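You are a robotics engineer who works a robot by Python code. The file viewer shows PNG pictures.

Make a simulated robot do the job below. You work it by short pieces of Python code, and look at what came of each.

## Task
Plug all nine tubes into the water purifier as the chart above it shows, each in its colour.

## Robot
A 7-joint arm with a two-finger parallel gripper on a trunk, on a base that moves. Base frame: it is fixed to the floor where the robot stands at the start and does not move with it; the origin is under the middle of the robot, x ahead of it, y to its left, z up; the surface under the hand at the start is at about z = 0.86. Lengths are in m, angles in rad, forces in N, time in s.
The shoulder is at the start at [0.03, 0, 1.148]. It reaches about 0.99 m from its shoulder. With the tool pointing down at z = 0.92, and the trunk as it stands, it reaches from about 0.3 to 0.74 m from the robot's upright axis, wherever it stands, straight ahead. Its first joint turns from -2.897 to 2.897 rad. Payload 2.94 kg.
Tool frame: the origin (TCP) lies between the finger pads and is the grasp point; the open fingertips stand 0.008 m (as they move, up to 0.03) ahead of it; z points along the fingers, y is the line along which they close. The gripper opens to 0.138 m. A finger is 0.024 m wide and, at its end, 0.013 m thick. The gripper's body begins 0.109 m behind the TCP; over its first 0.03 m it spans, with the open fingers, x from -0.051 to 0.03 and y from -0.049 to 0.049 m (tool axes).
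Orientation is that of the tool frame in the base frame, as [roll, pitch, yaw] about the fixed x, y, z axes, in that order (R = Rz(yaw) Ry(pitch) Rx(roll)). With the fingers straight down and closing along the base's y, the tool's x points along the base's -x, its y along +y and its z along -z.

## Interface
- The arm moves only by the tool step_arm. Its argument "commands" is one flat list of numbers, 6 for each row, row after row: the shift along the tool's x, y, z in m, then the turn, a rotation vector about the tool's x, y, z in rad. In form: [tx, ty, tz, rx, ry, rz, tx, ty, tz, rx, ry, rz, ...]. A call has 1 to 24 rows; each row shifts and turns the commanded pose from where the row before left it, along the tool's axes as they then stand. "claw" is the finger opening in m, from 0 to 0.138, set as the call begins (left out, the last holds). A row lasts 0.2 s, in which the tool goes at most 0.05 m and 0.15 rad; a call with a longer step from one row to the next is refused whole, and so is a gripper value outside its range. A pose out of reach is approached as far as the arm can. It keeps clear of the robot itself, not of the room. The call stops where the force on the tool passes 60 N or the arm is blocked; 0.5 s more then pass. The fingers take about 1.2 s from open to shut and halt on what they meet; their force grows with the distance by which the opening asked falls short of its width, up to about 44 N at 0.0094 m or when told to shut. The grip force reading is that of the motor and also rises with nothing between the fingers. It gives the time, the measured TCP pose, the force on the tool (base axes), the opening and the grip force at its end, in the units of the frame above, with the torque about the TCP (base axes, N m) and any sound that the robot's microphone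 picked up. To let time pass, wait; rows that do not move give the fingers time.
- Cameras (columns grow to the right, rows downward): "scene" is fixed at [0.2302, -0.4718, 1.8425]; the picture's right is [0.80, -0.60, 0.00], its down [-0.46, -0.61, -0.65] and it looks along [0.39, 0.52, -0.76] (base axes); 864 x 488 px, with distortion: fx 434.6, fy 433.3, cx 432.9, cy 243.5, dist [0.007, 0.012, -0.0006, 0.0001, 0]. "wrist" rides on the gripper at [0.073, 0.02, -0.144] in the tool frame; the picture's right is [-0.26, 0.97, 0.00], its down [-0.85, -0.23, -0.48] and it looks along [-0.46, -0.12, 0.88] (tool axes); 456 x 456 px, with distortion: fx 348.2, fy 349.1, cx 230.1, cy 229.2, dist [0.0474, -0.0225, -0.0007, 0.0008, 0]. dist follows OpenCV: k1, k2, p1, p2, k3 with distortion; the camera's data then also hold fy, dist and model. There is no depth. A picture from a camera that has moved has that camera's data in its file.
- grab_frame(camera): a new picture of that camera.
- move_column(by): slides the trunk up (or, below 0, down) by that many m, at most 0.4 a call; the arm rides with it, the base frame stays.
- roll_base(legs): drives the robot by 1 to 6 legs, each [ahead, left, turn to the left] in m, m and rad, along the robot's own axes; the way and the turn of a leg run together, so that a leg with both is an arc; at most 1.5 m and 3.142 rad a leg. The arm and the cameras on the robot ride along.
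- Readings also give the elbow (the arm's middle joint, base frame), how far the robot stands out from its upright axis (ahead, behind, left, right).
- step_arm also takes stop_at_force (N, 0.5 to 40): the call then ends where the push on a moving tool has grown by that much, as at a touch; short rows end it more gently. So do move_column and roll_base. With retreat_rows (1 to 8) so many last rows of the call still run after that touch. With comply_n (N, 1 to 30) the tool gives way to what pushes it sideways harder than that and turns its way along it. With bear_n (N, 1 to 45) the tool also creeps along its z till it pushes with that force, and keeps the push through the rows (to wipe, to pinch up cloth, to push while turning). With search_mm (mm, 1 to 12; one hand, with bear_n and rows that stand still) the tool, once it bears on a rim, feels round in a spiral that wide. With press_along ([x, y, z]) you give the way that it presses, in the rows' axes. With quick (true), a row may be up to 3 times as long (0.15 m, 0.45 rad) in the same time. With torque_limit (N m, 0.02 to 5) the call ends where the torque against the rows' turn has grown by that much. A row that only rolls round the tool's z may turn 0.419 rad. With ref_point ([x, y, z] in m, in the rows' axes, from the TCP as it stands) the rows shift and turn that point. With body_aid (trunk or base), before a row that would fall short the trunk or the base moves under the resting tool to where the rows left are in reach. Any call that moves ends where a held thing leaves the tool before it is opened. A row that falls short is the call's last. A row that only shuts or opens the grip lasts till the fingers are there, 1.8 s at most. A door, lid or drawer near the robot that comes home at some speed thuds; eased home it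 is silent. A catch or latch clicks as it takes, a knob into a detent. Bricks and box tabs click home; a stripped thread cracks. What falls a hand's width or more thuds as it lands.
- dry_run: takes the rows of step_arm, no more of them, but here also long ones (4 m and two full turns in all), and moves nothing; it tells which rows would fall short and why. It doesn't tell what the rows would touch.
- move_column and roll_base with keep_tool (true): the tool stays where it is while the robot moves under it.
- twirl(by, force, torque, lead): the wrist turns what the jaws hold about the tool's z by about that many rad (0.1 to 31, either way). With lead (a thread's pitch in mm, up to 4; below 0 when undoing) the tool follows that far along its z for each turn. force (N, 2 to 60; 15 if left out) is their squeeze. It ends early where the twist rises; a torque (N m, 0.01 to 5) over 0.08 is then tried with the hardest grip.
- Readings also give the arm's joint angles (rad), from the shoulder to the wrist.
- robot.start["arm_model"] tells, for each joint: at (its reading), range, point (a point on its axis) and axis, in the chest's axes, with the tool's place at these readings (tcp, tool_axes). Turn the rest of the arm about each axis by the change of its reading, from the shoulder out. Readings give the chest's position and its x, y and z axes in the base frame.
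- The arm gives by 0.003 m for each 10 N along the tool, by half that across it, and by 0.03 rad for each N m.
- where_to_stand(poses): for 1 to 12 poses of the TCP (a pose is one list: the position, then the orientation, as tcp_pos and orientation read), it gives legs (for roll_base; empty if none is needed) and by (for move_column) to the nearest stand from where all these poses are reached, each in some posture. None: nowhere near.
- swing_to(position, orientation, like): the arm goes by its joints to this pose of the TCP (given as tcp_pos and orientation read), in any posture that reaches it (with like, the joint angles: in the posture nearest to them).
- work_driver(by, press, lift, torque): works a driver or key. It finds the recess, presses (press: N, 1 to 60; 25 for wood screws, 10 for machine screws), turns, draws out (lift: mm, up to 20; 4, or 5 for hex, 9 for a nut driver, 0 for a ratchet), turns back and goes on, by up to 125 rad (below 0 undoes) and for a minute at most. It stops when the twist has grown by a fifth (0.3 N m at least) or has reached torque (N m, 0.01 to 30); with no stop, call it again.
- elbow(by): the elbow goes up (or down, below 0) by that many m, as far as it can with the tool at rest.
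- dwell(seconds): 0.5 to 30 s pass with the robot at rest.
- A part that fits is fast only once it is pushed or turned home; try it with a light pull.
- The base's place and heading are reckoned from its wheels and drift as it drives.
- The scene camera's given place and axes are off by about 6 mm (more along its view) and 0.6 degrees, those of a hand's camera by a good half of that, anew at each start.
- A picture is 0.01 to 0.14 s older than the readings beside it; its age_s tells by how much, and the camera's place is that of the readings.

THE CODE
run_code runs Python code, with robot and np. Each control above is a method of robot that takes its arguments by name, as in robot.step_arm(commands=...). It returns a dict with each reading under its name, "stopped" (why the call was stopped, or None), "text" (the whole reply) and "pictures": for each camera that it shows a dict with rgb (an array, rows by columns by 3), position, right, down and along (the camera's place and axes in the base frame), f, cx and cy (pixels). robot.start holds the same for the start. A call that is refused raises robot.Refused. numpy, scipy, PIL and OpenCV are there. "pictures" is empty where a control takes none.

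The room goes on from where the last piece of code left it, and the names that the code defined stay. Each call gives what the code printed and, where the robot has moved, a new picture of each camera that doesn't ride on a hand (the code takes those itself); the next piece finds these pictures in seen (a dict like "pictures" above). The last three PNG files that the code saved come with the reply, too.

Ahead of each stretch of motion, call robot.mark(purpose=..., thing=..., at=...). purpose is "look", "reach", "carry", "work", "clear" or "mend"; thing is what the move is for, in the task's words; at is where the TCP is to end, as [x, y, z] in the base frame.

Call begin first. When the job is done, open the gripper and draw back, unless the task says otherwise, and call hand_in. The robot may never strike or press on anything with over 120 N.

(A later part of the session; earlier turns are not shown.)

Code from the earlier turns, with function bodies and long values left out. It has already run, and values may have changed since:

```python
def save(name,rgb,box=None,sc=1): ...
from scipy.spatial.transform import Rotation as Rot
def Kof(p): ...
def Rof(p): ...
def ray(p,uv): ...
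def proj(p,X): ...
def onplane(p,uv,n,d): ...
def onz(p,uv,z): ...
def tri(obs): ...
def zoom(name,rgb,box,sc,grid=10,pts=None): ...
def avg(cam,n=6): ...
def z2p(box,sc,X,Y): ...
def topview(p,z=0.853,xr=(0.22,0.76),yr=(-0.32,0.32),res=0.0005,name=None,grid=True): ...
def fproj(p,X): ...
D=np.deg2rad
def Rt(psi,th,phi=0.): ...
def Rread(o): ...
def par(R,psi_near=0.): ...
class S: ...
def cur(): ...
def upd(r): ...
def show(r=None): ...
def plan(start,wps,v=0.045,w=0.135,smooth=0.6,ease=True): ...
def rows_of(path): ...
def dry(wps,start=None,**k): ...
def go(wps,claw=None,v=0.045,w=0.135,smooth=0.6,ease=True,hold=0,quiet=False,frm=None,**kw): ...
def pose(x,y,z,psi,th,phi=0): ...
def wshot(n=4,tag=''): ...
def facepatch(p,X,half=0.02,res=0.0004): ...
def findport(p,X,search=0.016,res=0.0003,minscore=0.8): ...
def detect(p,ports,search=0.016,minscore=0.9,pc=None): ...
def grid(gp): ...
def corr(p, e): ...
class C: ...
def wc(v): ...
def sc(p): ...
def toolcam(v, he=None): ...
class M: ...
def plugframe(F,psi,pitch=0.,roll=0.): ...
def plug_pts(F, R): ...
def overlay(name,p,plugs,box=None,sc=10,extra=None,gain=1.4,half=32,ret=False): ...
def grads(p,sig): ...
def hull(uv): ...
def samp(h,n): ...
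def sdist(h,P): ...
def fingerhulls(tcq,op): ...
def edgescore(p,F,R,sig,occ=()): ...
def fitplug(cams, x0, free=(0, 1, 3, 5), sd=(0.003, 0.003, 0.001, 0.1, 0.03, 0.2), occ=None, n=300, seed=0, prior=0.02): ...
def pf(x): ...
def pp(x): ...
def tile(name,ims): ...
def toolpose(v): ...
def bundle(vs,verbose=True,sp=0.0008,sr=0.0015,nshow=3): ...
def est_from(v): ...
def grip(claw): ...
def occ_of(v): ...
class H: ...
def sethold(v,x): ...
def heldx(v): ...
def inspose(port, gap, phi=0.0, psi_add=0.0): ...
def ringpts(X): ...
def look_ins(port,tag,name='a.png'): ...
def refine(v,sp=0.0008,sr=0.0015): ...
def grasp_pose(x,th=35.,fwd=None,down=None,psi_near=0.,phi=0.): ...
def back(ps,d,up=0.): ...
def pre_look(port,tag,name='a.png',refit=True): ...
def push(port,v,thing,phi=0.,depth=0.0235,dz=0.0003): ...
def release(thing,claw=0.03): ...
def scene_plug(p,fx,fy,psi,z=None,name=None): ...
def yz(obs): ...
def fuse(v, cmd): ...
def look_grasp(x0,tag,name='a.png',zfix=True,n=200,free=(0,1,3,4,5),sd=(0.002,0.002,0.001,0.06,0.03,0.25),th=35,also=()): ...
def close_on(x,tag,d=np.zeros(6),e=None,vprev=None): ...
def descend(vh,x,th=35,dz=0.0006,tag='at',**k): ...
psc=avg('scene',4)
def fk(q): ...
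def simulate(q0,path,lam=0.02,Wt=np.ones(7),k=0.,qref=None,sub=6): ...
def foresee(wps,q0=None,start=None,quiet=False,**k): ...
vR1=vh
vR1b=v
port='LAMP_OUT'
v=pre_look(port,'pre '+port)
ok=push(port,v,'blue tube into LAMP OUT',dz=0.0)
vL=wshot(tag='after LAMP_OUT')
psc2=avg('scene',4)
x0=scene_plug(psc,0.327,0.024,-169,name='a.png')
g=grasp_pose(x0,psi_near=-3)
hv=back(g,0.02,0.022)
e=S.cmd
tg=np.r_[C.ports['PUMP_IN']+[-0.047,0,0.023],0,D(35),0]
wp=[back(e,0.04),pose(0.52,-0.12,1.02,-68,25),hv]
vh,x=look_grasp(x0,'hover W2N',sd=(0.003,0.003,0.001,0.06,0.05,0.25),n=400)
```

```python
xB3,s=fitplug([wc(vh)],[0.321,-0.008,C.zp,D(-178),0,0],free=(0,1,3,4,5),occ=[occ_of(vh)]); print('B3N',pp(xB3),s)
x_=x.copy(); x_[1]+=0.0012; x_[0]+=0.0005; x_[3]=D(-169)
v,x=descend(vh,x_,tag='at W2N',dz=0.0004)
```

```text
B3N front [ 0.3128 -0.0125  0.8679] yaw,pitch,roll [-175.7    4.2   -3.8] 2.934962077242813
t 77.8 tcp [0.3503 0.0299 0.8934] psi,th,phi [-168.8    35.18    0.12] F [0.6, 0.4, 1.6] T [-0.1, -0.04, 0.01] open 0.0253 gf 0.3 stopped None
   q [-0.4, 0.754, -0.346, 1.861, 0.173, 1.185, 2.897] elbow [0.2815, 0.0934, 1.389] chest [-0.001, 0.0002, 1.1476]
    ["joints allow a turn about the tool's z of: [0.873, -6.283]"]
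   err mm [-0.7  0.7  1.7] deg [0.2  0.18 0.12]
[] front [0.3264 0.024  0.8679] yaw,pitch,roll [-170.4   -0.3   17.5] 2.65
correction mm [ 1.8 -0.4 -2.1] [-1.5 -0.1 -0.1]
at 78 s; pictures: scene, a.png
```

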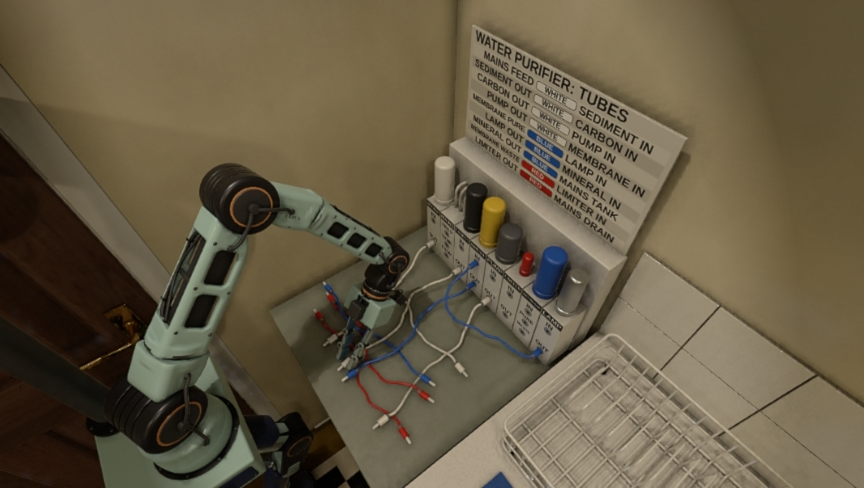

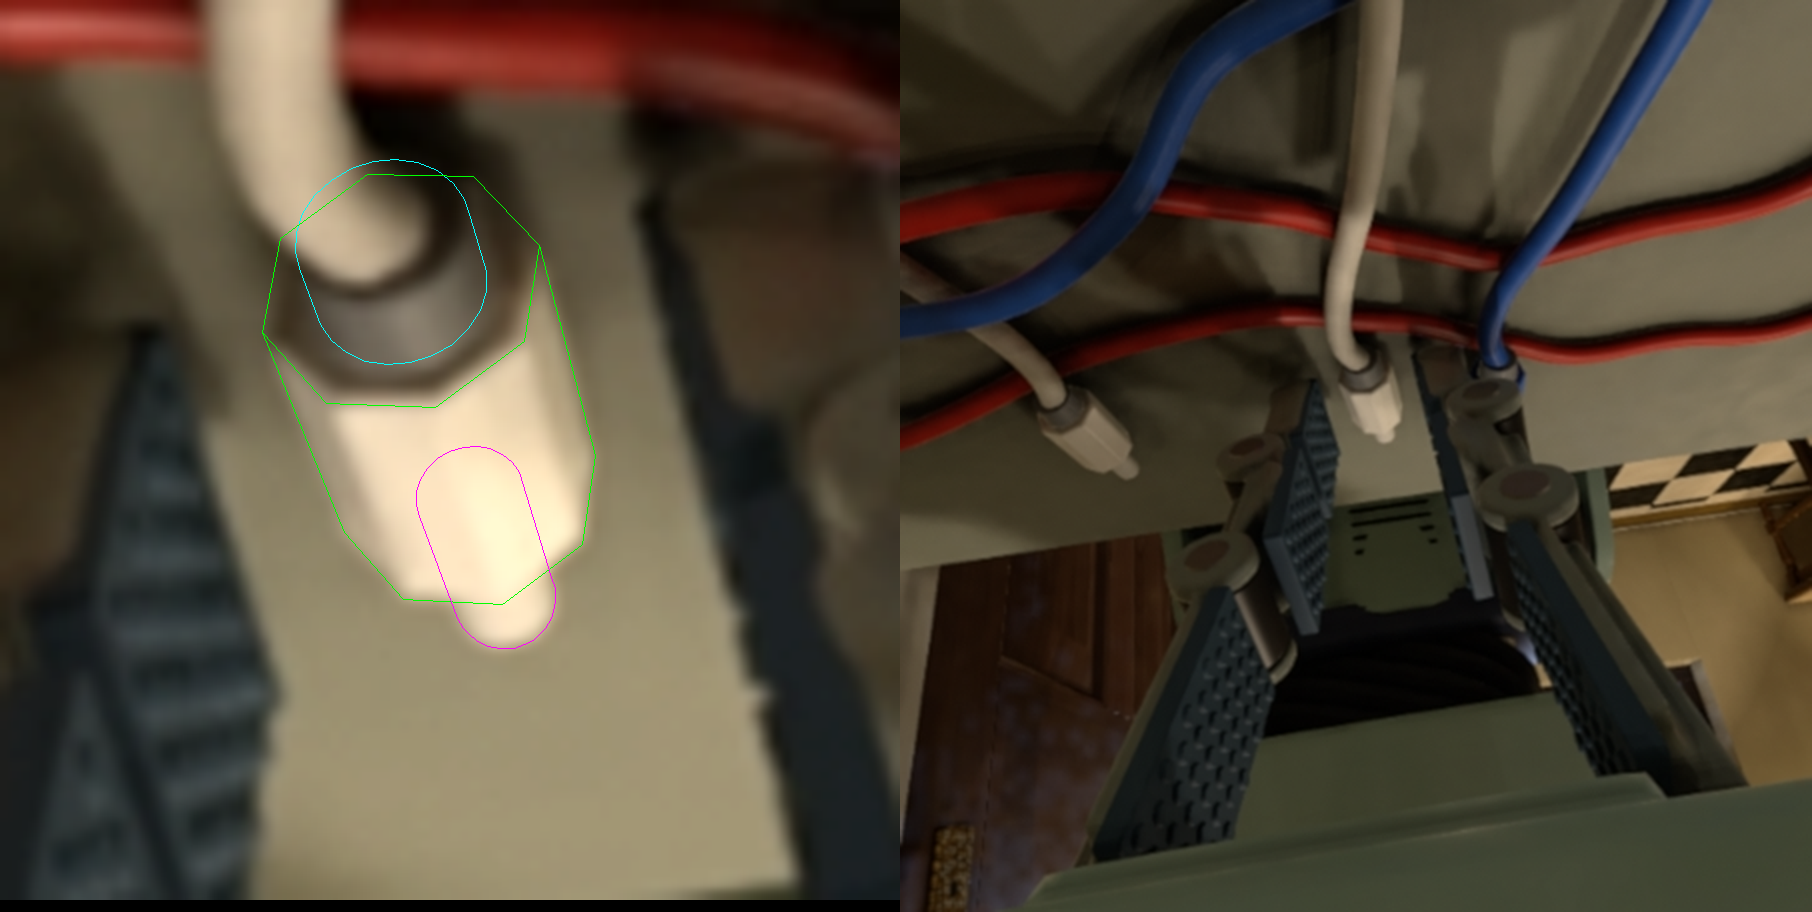

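```python
zoom('a.png',np.clip(v['rgb']*1.8,0,255).astype(np.uint8),(170,145,330,245),9)
for vs in ([v],[vh],[v,vh]):
    xx,s=fitplug([wc(u) for u in vs],x,free=(0,1,2,3,4,5),sd=(0.003,0.001,0.0015,0.03,0.02,0.2),occ=[occ_of(u) for u in vs],n=300,prior=0.005); print(pp(xx),s)
print(toolpose(v)[0],v['tcp'],S.cmd,fk(np.array(S.last['joint angles']))[0], corr(v,C.he)['position']-wc(v)['position'])
print(toolpose(vh)[0],vh['tcp'])
```

```text
front [0.3244 0.0238 0.8667] yaw,pitch,roll [-170.3   -0.5   17.1] 2.7030882568213848
front [0.3242 0.0229 0.8678] yaw,pitch,roll [-170.1   -0.6   20.1] 2.9758442639120464
front [0.3212 0.023  0.8655] yaw,pitch,roll [-169.9   -1.7   19.9] 2.5525264736013327
[0.35080047 0.02890898 0.89344846] [0.3503 0.0299 0.8934] [ 0.35102634  0.02920148  0.89171377 -2.94960644  0.61086524  0.        ] [0.34981326 0.0300301  0.8940178 ] [ 0.0002625  -0.00104448  0.00171179]
[0.3628745  0.03092279 0.93058782] [0.3628 0.0312 0.9305]
at 78 s; pictures: a.png
```

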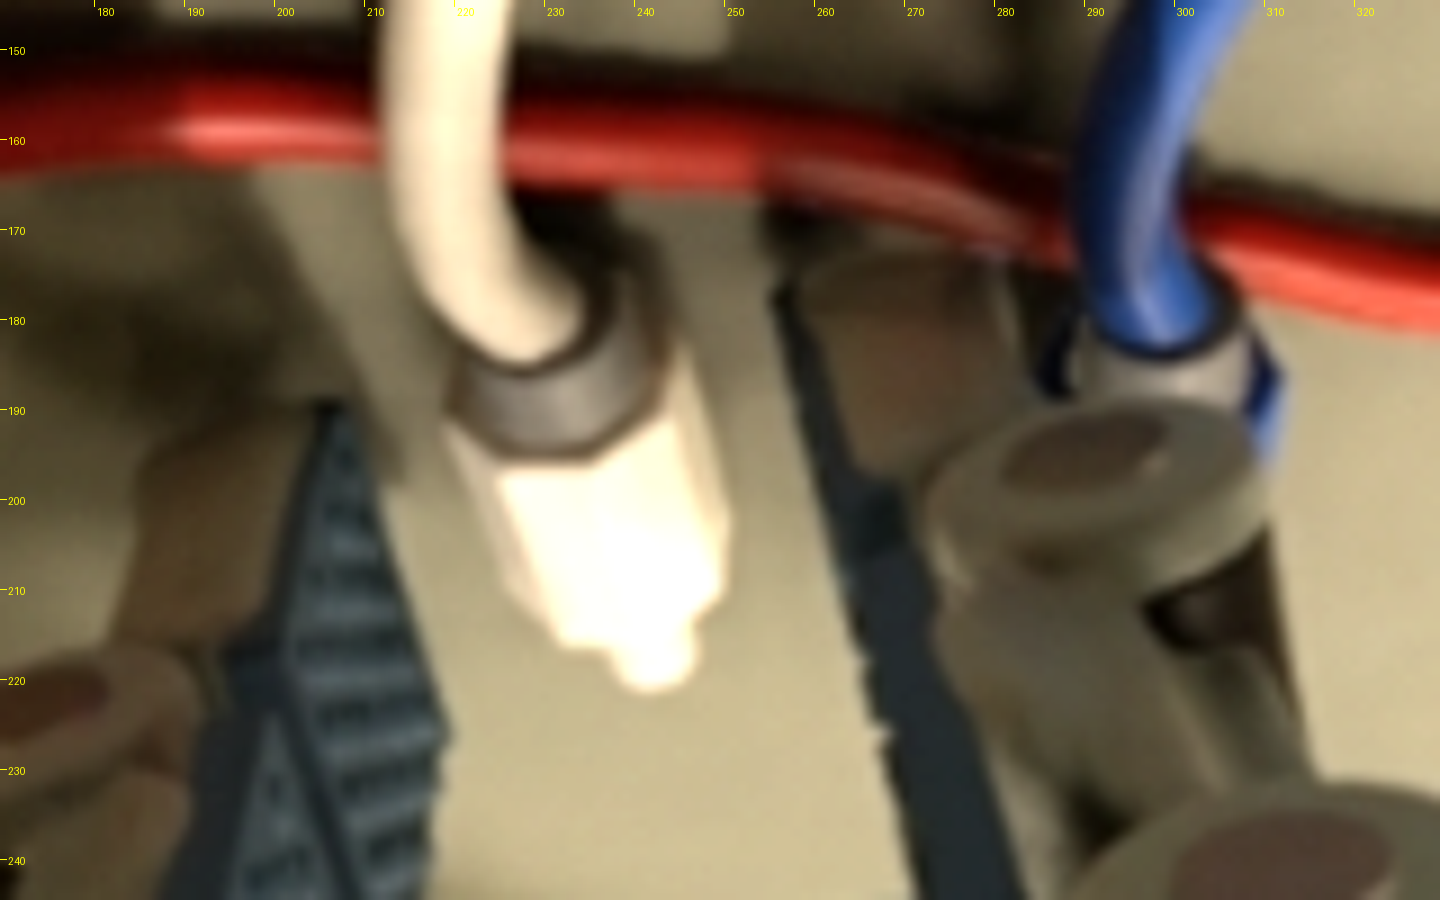

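```python
e=S.cmd
go([e+[0,-0.0008,-0.0005,0,0,0]],frm=e,claw=0.0195,smooth=0,ease=False,hold=1)
x[0]=0.3248; x[1]=0.0233
v,x=close_on(x,'grip W2N')
```

```text
t 78.7 tcp [0.351  0.0281 0.8924] psi,th,phi [-168.68   35.18    0.12] F [-0.5, 0.4, 0.2] T [-0.02, 0.04, 0.03] open 0.0195 gf 0.1 stopped None
   q [-0.419, 0.761, -0.375, 1.861, 0.19, 1.185, 2.876] elbow [0.2825, 0.0982, 1.3866] chest [-0.0009, 0.0, 1.1476]
    ["joints allow a turn about the tool's z of: [0.873, -6.283]"]
   err mm [-0.  -0.3  1.2] deg [0.32 0.18 0.12]
t 79.7 tcp [0.351  0.0282 0.8923] psi,th,phi [-168.68   35.18    0.12] F [0.3, 1.3, 0.5] T [0.01, 0.03, 0.03] open 0.0145 gf 44.1 stopped None
   q [-0.419, 0.761, -0.375, 1.861, 0.19, 1.185, 2.878] elbow [0.2825, 0.0982, 1.3866] chest [-0.0009, 0.0001, 1.1476]
    ['mean force: [0.0, -0.16, -0.13]', "joints allow a turn about the tool's z of: [0.873, -6.283]"]
front [0.327  0.0229 0.8679] yaw,pitch,roll [-171.    -0.1   18.2] 2.89
in hand: front [-0.006   0.0002  0.0342] axis [-0.816 -0.039  0.577] tilt 35.3 side -2.2
at 80 s; pictures: scene, b.png
```

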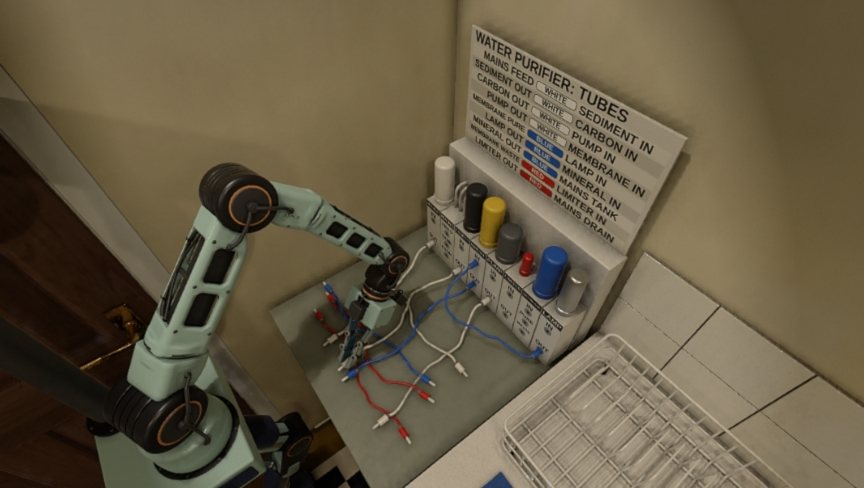

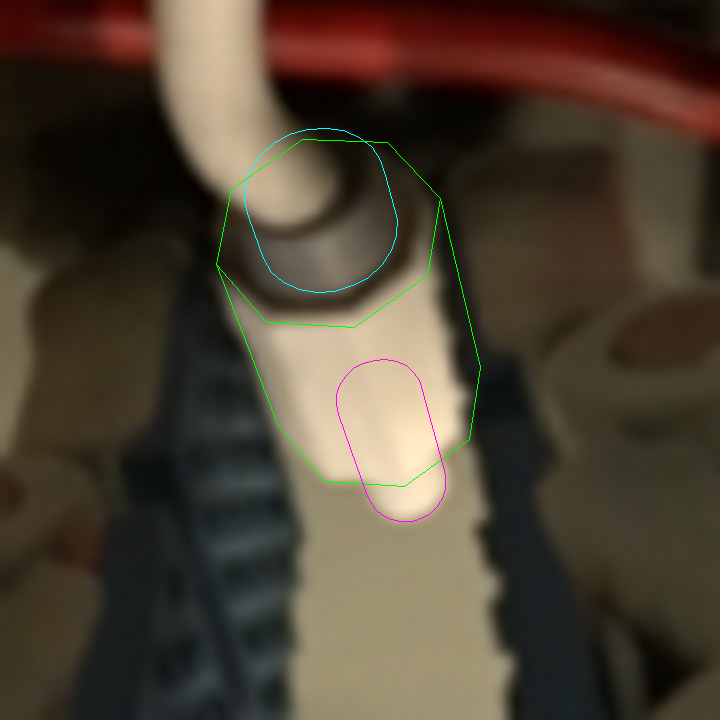

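```python
def square_hold(k=0.35):
    # the pads line the plug up sideways: keep the tip, shrink the fitted side angle
    tip=H.tip.copy(); a=H.a.copy(); a[1]*=k; a/=np.linalg.norm(a)
    Rq=Rot.align_vectors([a],[H.a])[0].as_matrix(); H.R=Rq@H.R; H.a=a; H.F=tip-M.SL*a; H.tip=tip
square_hold()
port='PUMP_IN'; tgt=inspose(port,0.004); print(tgt)
robot.mark(purpose='carry',thing='white tube from CARBON OUT to PUMP IN',at=[float(x) for x in inspose(port,-0.016)[:3]])
e=est_from(v)
wp=[e+[0.005,0,0.028,0,0,0],pose(0.41,-0.025,0.985,-128,31),pose(0.52,-0.075,1.03,-62,29),pose(0.62,-0.065,1.022,-12,34),tgt-[0.012,0,0,0,0,0],tgt]
foresee(wp,start=e,v=0.04,w=0.145)
go(wp,frm=e,v=0.04,w=0.145)
v=pre_look(port,'pre '+port)
```

```text
[ 0.66953781 -0.05468575  1.01421324  0.0135973   0.61545333  0.        ]
23 rows; elbow y -0.08..0.10 zmin 1.39; wrist y -0.06..0.09 xmax 0.51; cam xmax 0.52 y -0.04..0.10 zmin 0.967; err 0.0013; max dq 0.23 
    margins [2.39 1.3  2.15 0.57 2.21 0.76 0.12] end q [ 0.44  0.54  0.42  1.8  -0.49  0.25  0.29] elbow [ 0.23 -0.08  1.44]
t 84.7 tcp [ 0.6678 -0.053   1.014 ] psi,th,phi [ 0.49 35.3   0.4 ] F [-0.5, -0.2, -0.1] T [-0.02, -0.03, -0.01] open 0.0145 gf 43.9 stopped None
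   q [0.408, 0.529, 0.372, 1.808, -0.41, 0.237, 0.222] elbow [0.2258, -0.0717, 1.4394] chest [-0.0009, 0.0001, 1.1481]
    ["joints allow a turn about the tool's z of: [4.014, -3.84]"]
   err mm [-1.7  1.7 -0.2] deg [-0.29  0.03  0.4 ]
['LIM_IN', 'LIM_OUT', 'MEM_IN', 'PURE', 'WASTE'] front [ 0.6929 -0.0537  0.9897] yaw,pitch,roll [-0.3 -0.  18.4] tip-port mm [-5.3  0.8 -0.1]
at 85 s; pictures: scene, a.png
```

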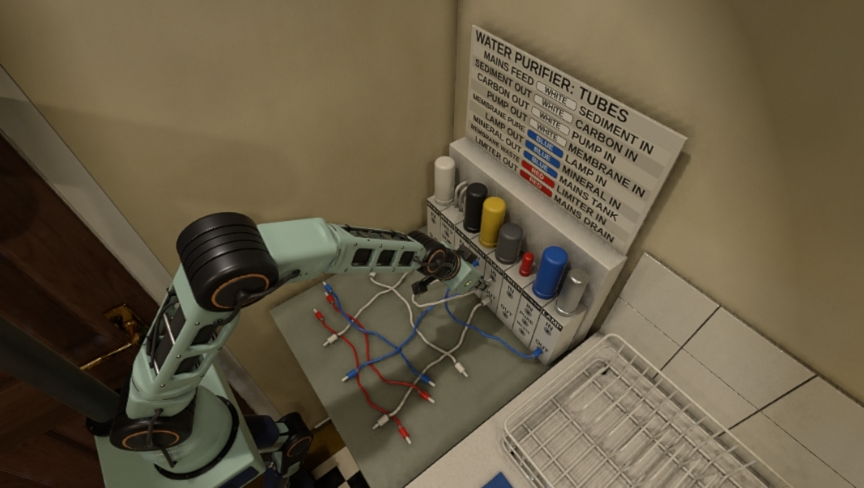

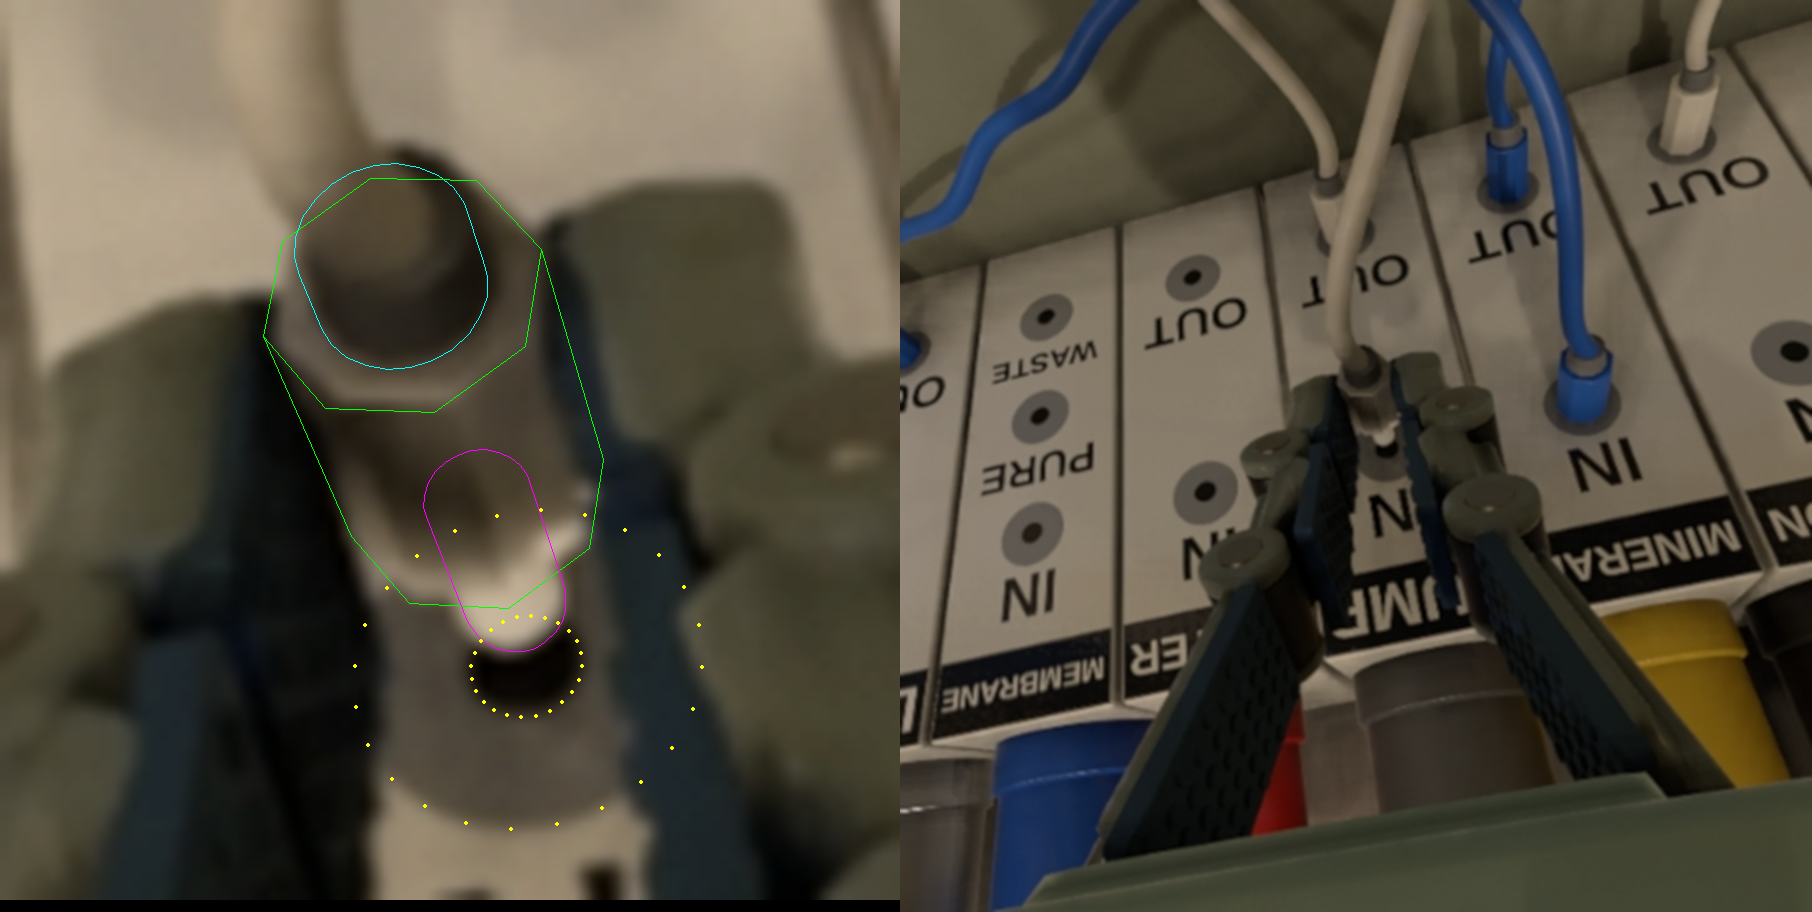

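```python
ok=push(port,v,'white tube into PUMP IN',dz=0.0005)
assert ok
release('white tube in PUMP IN')
psc=avg('scene',4); topview(sc(psc),z=C.zt+0.006,name='b.png')
```

```text
t 87.0 tcp [ 0.6873 -0.055   1.0159] psi,th,phi [ 0.87 34.43 -0.03] F [-20.4, 0.9, 2.9] T [0.03, 0.31, -0.11] open 0.0145 gf 44.2 stopped None
   q [0.393, 0.583, 0.377, 1.71, -0.41, 0.307, 0.204] elbow [0.2411, -0.0728, 1.432] chest [-0.002, 0.0002, 1.1475]
    ["joints allow a turn about the tool's z of: [4.014, -3.84]", 'heard: snap']
   err mm [-9.7 -0.3  1.2] deg [ 0.1  -0.83 -0.03]
snap True tip-port mm [13.4 -0.3  1.1]
t 87.8 tcp [ 0.6863 -0.0546  1.0154] psi,th,phi [ 0.91 35.64 -0.21] F [3.5, 0.4, 0.7] T [-0.05, -0.05, -0.04] open 0.0145 gf 43.5 stopped None
   q [0.393, 0.565, 0.367, 1.745, -0.414, 0.258, 0.209] elbow [0.2401, -0.0726, 1.4331] chest [0.0001, -0.0003, 1.1476]
    ["joints allow a turn about the tool's z of: [4.014, -3.84]"]
   err mm [2.  0.1 0.7] deg [ 0.13  0.38 -0.21]
after pull: tip-port mm [12.9  0.1  1.5]
released 0.0296 [0.6, 0.8, 0.4]
at 88 s; pictures: scene, b.png
```

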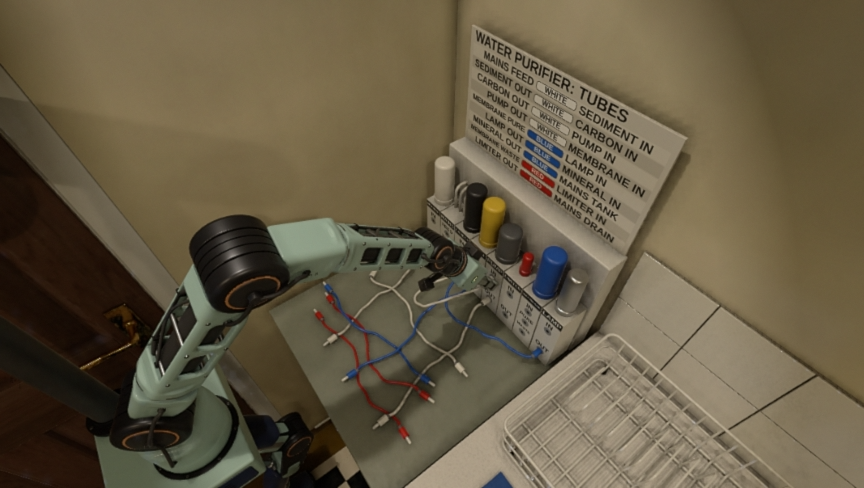

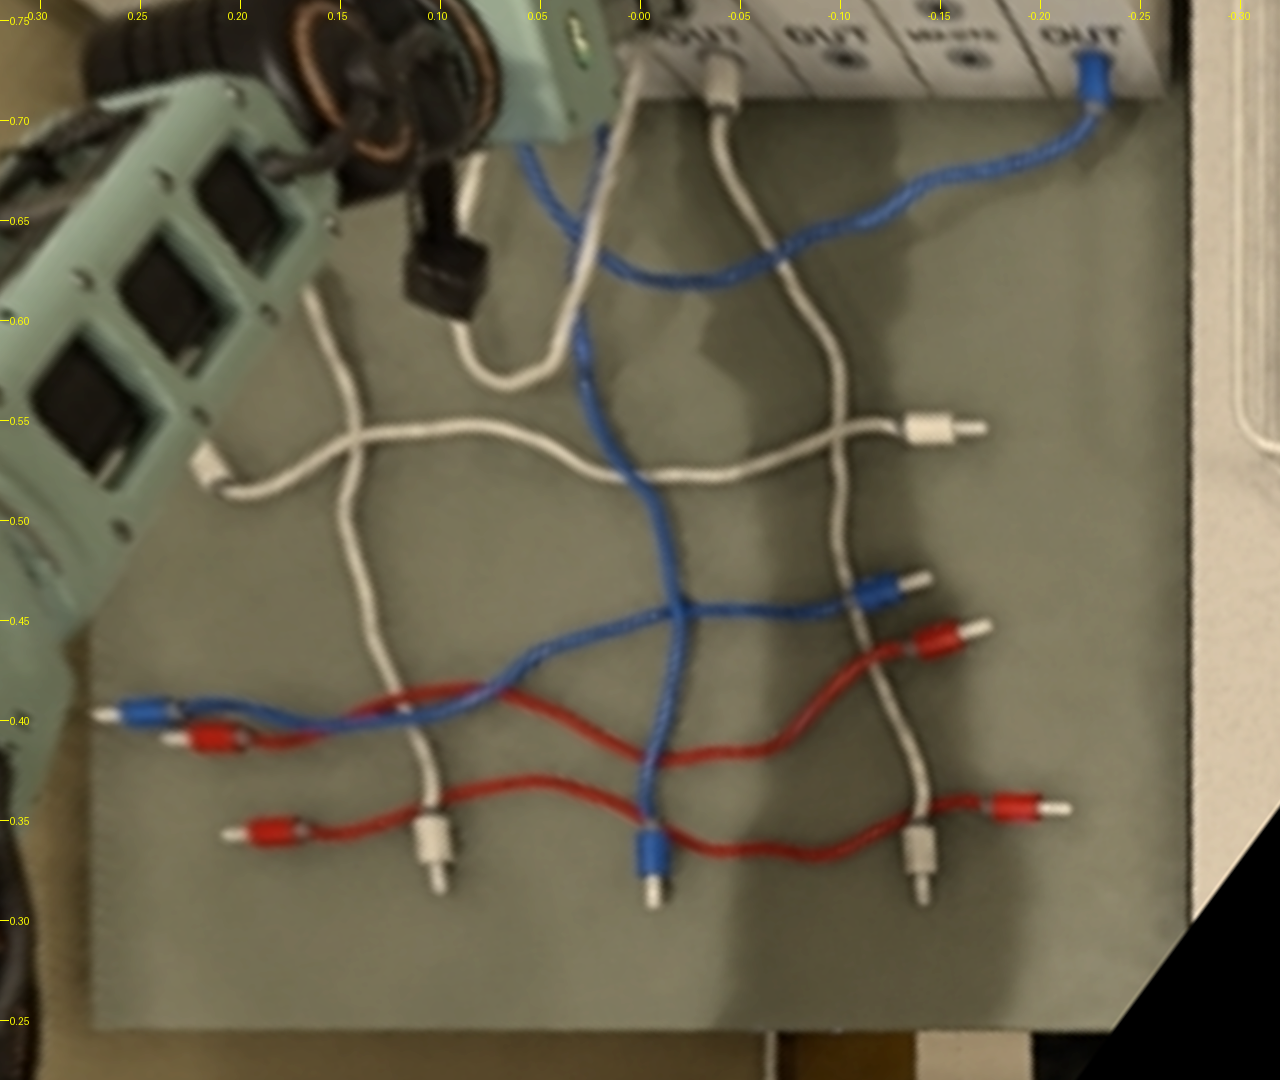

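```python
x0=scene_plug(psc,0.356,-0.2,-91)
xr,s=fitplug([wc(vR1),wc(vR1b)],x0,free=(0,1,3,4,5),sd=(0.003,0.003,0.001,0.05,0.03,0.25),n=300); print(pp(xr),s)
tile('a.png',[overlay('',wc(u),[pf(xr)],ret=True,sc=8,half=40) for u in (vR1,vR1b)])
g=grasp_pose(xr); g[2]+=0.0003; print(g)
e=S.cmd
wp=[back(e,0.045),pose(0.52,-0.12,1.03,-45,28),back(g,0.02,0.025),back(g,0.004,0.006),g]
qe=foresee(wp)
st1=[g+[-0.004,0,0.015,0,0,0],pose(0.305,-0.172,0.935,-100,35),pose(0.275,-0.13,1.01,-105,35),pose(0.27,-0.07,1.10,-100,33)]
qe=foresee(st1,q0=qe,start=g)
st2=[pose(0.275,0.0,1.2,-90,30),pose(0.30,0.03,1.29,-80,28)]
qe=foresee(st2,q0=qe,start=st1[-1])
st3=[pose(0.45,0.04,1.29,-55,28),pose(0.53,-0.02,1.17,-40,30),pose(0.63,-0.10,1.03,-12,33),pose(0.667,-0.115,0.923,0,35)]
qe=foresee(st3,q0=qe,start=st2[-1])
```

```text
scene fit front [ 0.3561 -0.1994  0.8679] yaw,pitch,roll [-90.8   0.    0. ] 3.87
front [ 0.3545 -0.2014  0.8679] yaw,pitch,roll [-92.    2.8   9.4] 2.7884790327585924
[ 0.35542069 -0.1748047   0.89161377 -1.60618901  0.61086524  0.        ]
16 rows; elbow y -0.07..0.07 zmin 1.43; wrist y -0.06..-0.01 xmax 0.53; cam xmax 0.53 y -0.04..0.01 zmin 0.966; err 0.0011; max dq 0.24 
    margins [2.43 1.49 2.09 0.2  1.9  1.44 0.51] end q [-0.38  0.57 -0.48  2.36 -0.96  0.44  2.49] elbow [0.24 0.07 1.43]
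8 rows; elbow y -0.02..0.07 zmin 1.43; wrist y -0.02..0.08 xmax 0.36; cam xmax 0.38 y -0.02..0.08 zmin 0.966; err 0.0000; max dq 0.15 
    margins [2.27 1.29 2.09 0.09 1.9  0.72 0.51] end q [-0.6  -0.17 -0.29  2.37 -0.57  1.29  2.33] elbow [ 0.01 -0.02  1.51]
6 rows; elbow y -0.05..-0.02 zmin 1.50; wrist y 0.08..0.16 xmax 0.30; cam xmax 0.32 y 0.08..0.18 zmin 1.180; err 0.0000; max dq 0.13 
    margins [2.11 1.19 2.28 0.2  2.29 0.26 0.68] end q [-0.75 -0.26 -0.15  1.85 -0.48  1.75  1.97] elbow [-0.01 -0.04  1.5 ]
15 rows; elbow y -0.10..0.03 zmin 1.40; wrist y -0.12..0.16 xmax 0.51; cam xmax 0.51 y -0.10..0.18 zmin 0.997; err 0.0000; max dq 0.28 
    margins [2.11 1.21 2.11 0.64 2.34 0.26 1.03] end q [ 0.43  0.71  0.25  1.8  -0.01  0.06 -0.27] elbow [ 0.27 -0.1   1.4 ]
at 88 s; pictures: a.png
```

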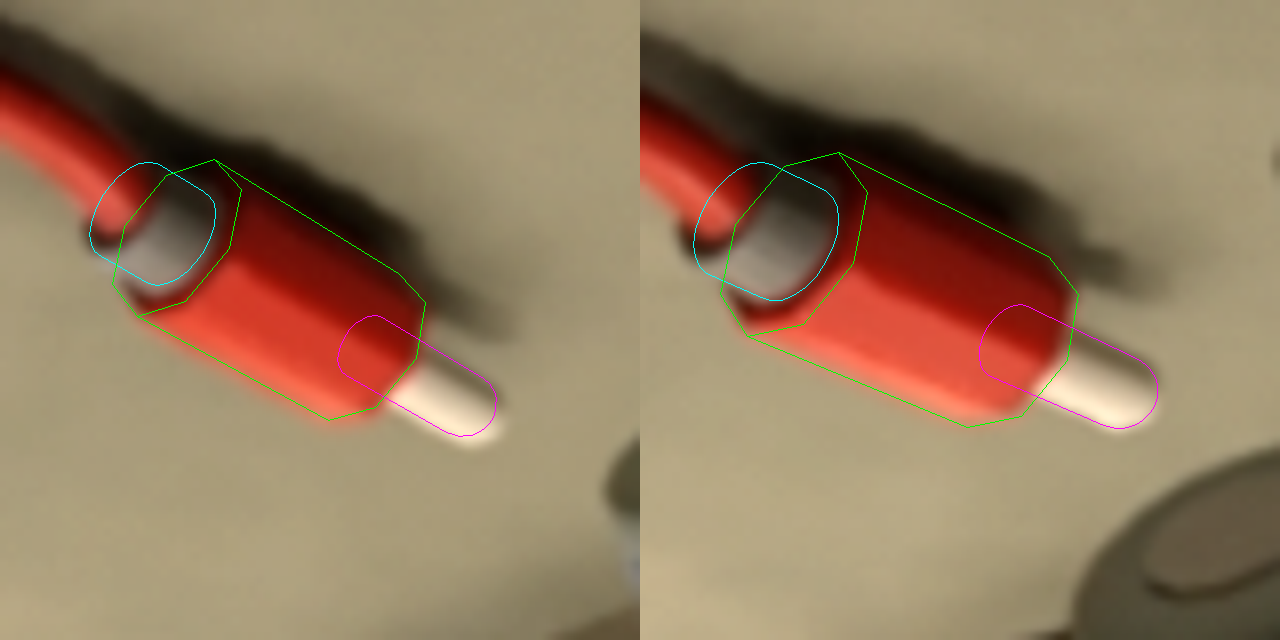

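```python
robot.mark(purpose='reach',thing='front red tube, right plug',at=[float(x) for x in g[:3]])
go(wp,frm=e)
xr[4]=0
v,x=look_grasp(xr,'at R1R')
```

```text
t 92.1 tcp [ 0.3563 -0.1767  0.8922] psi,th,phi [-91.83  35.35  -0.17] F [-0.1, -0.1, 0.3] T [0.01, -0.03, 0.0] open 0.0296 gf 0.8 stopped None
   q [-0.356, 0.567, -0.454, 2.36, -0.997, 0.456, 2.513] elbow [0.2419, 0.0629, 1.4331] chest [-0.0007, -0.0009, 1.1481]
    ["joints allow a turn about the tool's z of: [2.443, -5.76]"]
   err mm [ 0.9 -1.9  0.6] deg [ 0.2   0.35 -0.17]
[] front [ 0.3556 -0.2025  0.8679] yaw,pitch,roll [-91.9   2.4  13.4] 3.44
correction mm [-0.7  0.4 -0.8] [-0.  -0.2  0.1]
at 92 s; pictures: scene, a.png
```

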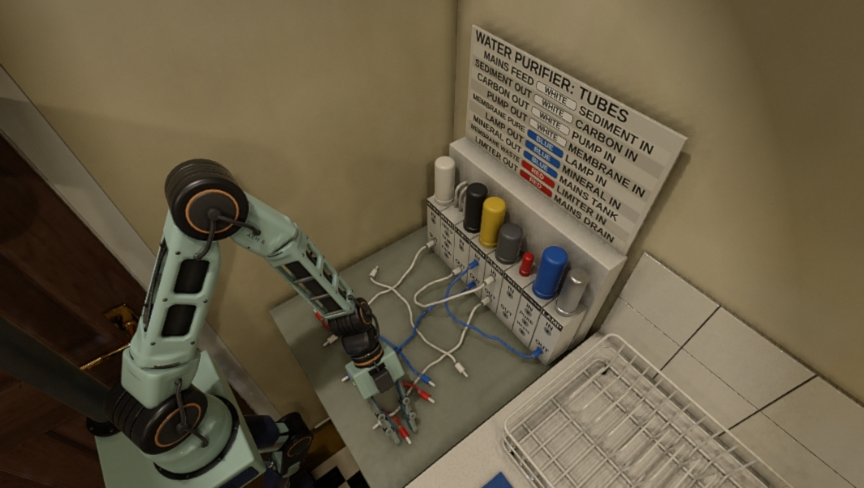

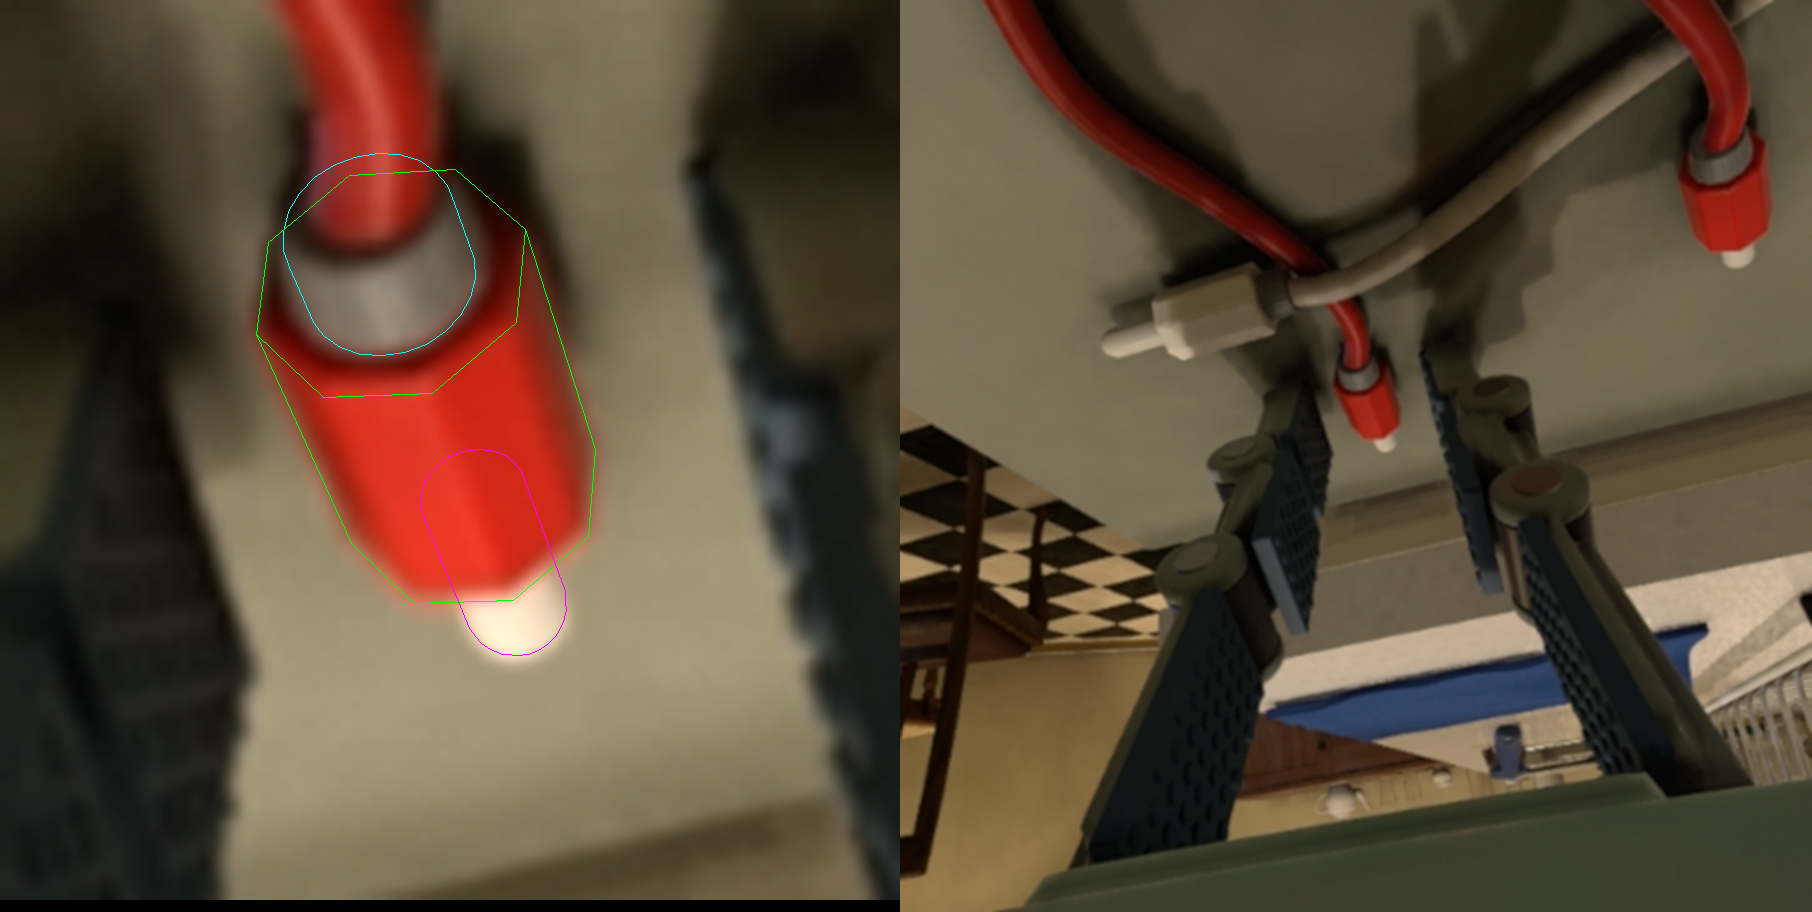

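```python
x[2]+=0.0005
v,x=close_on(x,'grip R1R'); square_hold()
assert 0.011<S.last['opening']<0.017
e=est_from(v)
st1=[e+[-0.006,0,0.012,0,0,0],pose(0.295,-0.174,0.925,-97,35),pose(0.275,-0.14,1.0,-105,33),pose(0.272,-0.085,1.085,-102,32)]
foresee(st1,start=e,v=0.03); r=dry(st1,start=e,v=0.03)
assert 'every row' in r['text']
robot.mark(purpose='carry',thing='red tube out of the pile to LIMITER OUT',at=[float(x) for x in inspose('LIM_OUT',-0.016)[:3]])
go(st1,frm=e,v=0.03)
v=wshot(tag='peel1'); save('a.png',v['rgb'],None,2)
psc=avg('scene',3); zoom('b.png',psc['rgb'],(280,230,520,470),5)
```

```text
t 92.8 tcp [ 0.3563 -0.1766  0.8923] psi,th,phi [-91.83  35.35  -0.17] F [0.0, -0.3, -1.0] T [0.01, -0.03, 0.02] open 0.0143 gf 43.7 stopped None
   q [-0.356, 0.567, -0.454, 2.36, -0.997, 0.456, 2.513] elbow [0.2419, 0.0629, 1.4331] chest [-0.0008, -0.0009, 1.1481]
    ['mean force: [0.17, -0.27, 0.41]', "joints allow a turn about the tool's z of: [2.443, -5.76]"]
front [ 0.3569 -0.2011  0.8684] yaw,pitch,roll [-90.6   2.3  17.5] 3.18
in hand: front [-0.0066  0.0007  0.0338] axis [-0.839  0.021  0.544] tilt 32.9 side 1.2
10 rows; elbow y -0.02..0.06 zmin 1.43; wrist y -0.02..0.06 xmax 0.36; cam xmax 0.38 y -0.02..0.06 zmin 0.966; err 0.0011; max dq 0.12 
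    margins [2.34 1.32 2.09 0.06 1.87 0.79 0.48] end q [-0.53 -0.15 -0.3   2.39 -0.58  1.22  2.31] elbow [ 0.02 -0.02  1.51]
10 rows; every row is in reach
t 95.3 tcp [ 0.2711 -0.0841  1.085 ] psi,th,phi [-102.04   32.09   -0.03] F [0.8, -0.8, -0.7] T [0.0, -0.01, -0.02] open 0.0143 gf 43.8 stopped None
   q [-0.529, -0.148, -0.3, 2.388, -0.581, 1.225, 2.313] elbow [0.0184, -0.0172, 1.5086] chest [-0.0008, -0.0009, 1.1481]
    ["joints allow a turn about the tool's z of: [0.698, -5.411]"]
   err mm [-0.9  0.9  0. ] deg [-0.04  0.09 -0.03]
at 96 s; pictures: scene, a.png, b.png
```

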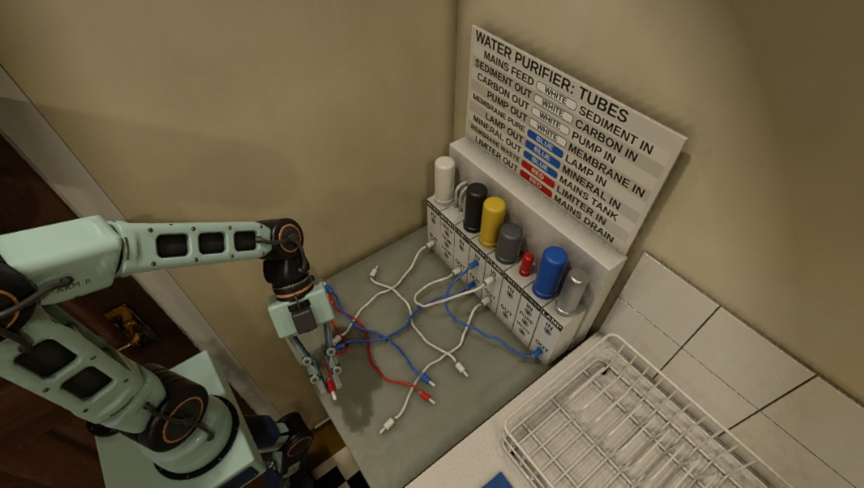

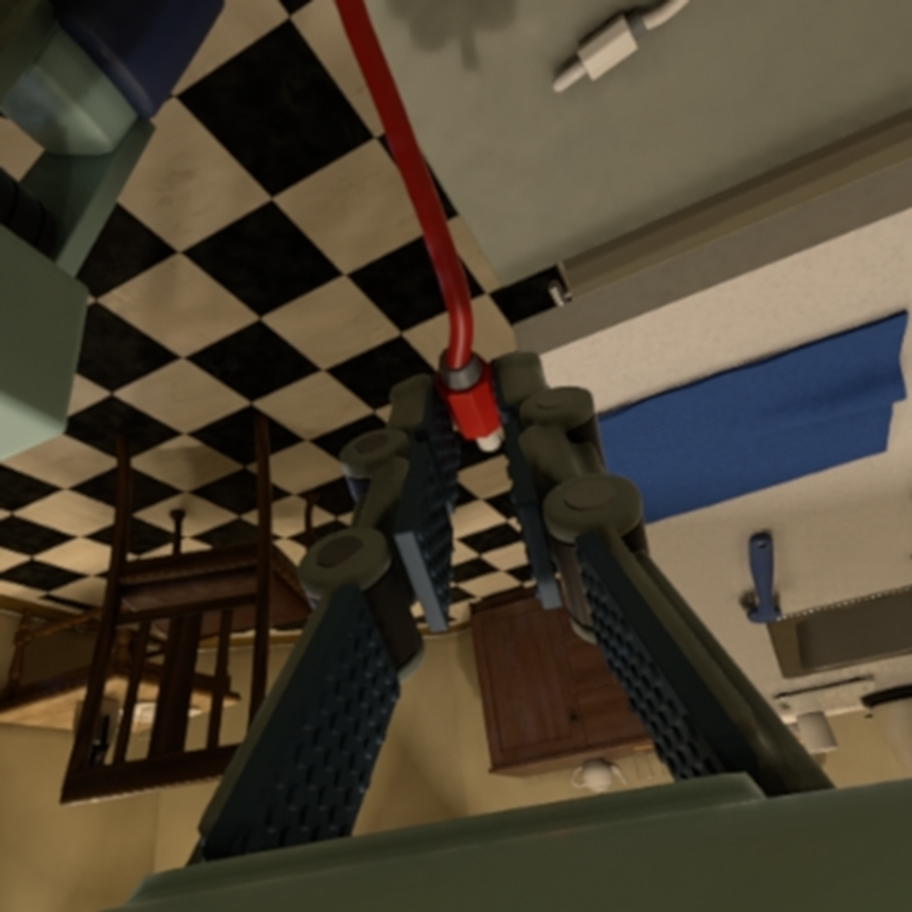

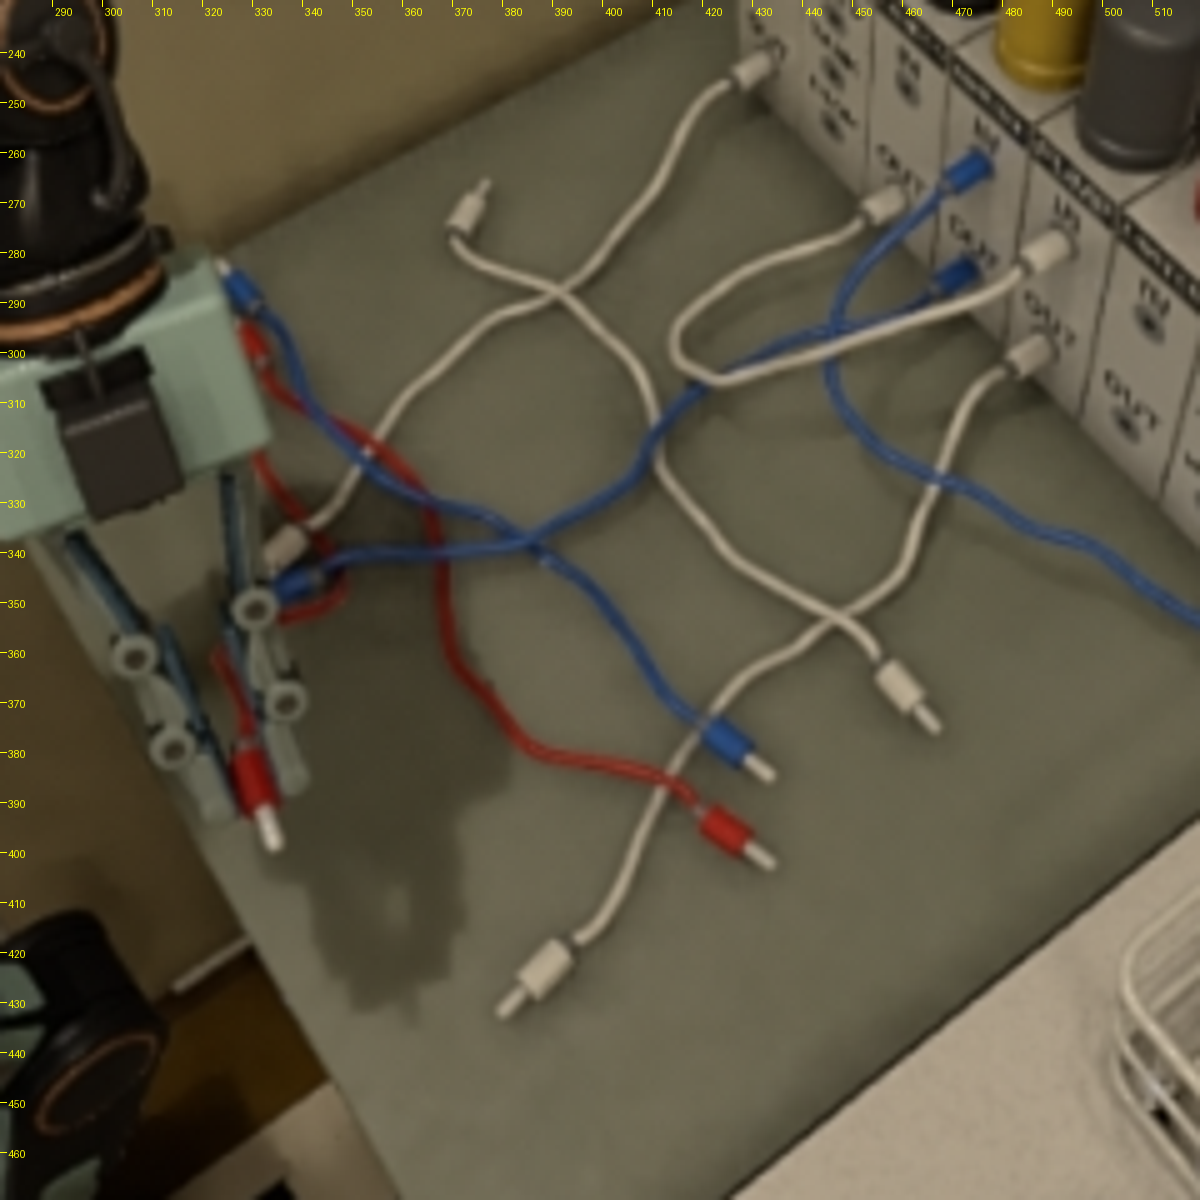

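```python
e=S.cmd
st2=[pose(0.258,-0.13,1.17,-108,30),pose(0.262,-0.135,1.24,-105,27),pose(0.275,-0.11,1.30,-98,25)]
foresee(st2,start=e,v=0.028); r=dry(st2,start=e,v=0.028)
assert 'every row' in r['text']
go(st2,frm=e,v=0.028)
psc=avg('scene',3); zoom('b.png',psc['rgb'],(260,230,500,470),5)
```

```text
10 rows; elbow y -0.06..-0.02 zmin 1.49; wrist y -0.01..0.06 xmax 0.30; cam xmax 0.32 y 0.00..0.06 zmin 1.168; err 0.0011; max dq 0.07 
    margins [2.33 1.09 2.19 0.18 2.28 0.25 0.69] end q [-0.52 -0.37 -0.34  1.87 -0.54  1.76  1.85] elbow [-0.05 -0.06  1.49]
10 rows; every row is in reach
t 98.1 tcp [ 0.273  -0.1111  1.2983] psi,th,phi [-97.84  24.92  -0.13] F [-0.2, 0.9, -1.0] T [-0.05, -0.01, -0.02] open 0.0143 gf 43.6 stopped None
   q [-0.489, -0.37, -0.321, 1.874, -0.532, 1.751, 1.841] elbow [-0.0547, -0.0589, 1.4914] chest [0.0008, 0.0001, 1.1475]
    ["joints allow a turn about the tool's z of: [1.222, -5.061]"]
   err mm [-2.  -1.1 -1.7] deg [ 0.16 -0.08 -0.13]
at 99 s; pictures: scene, b.png
```

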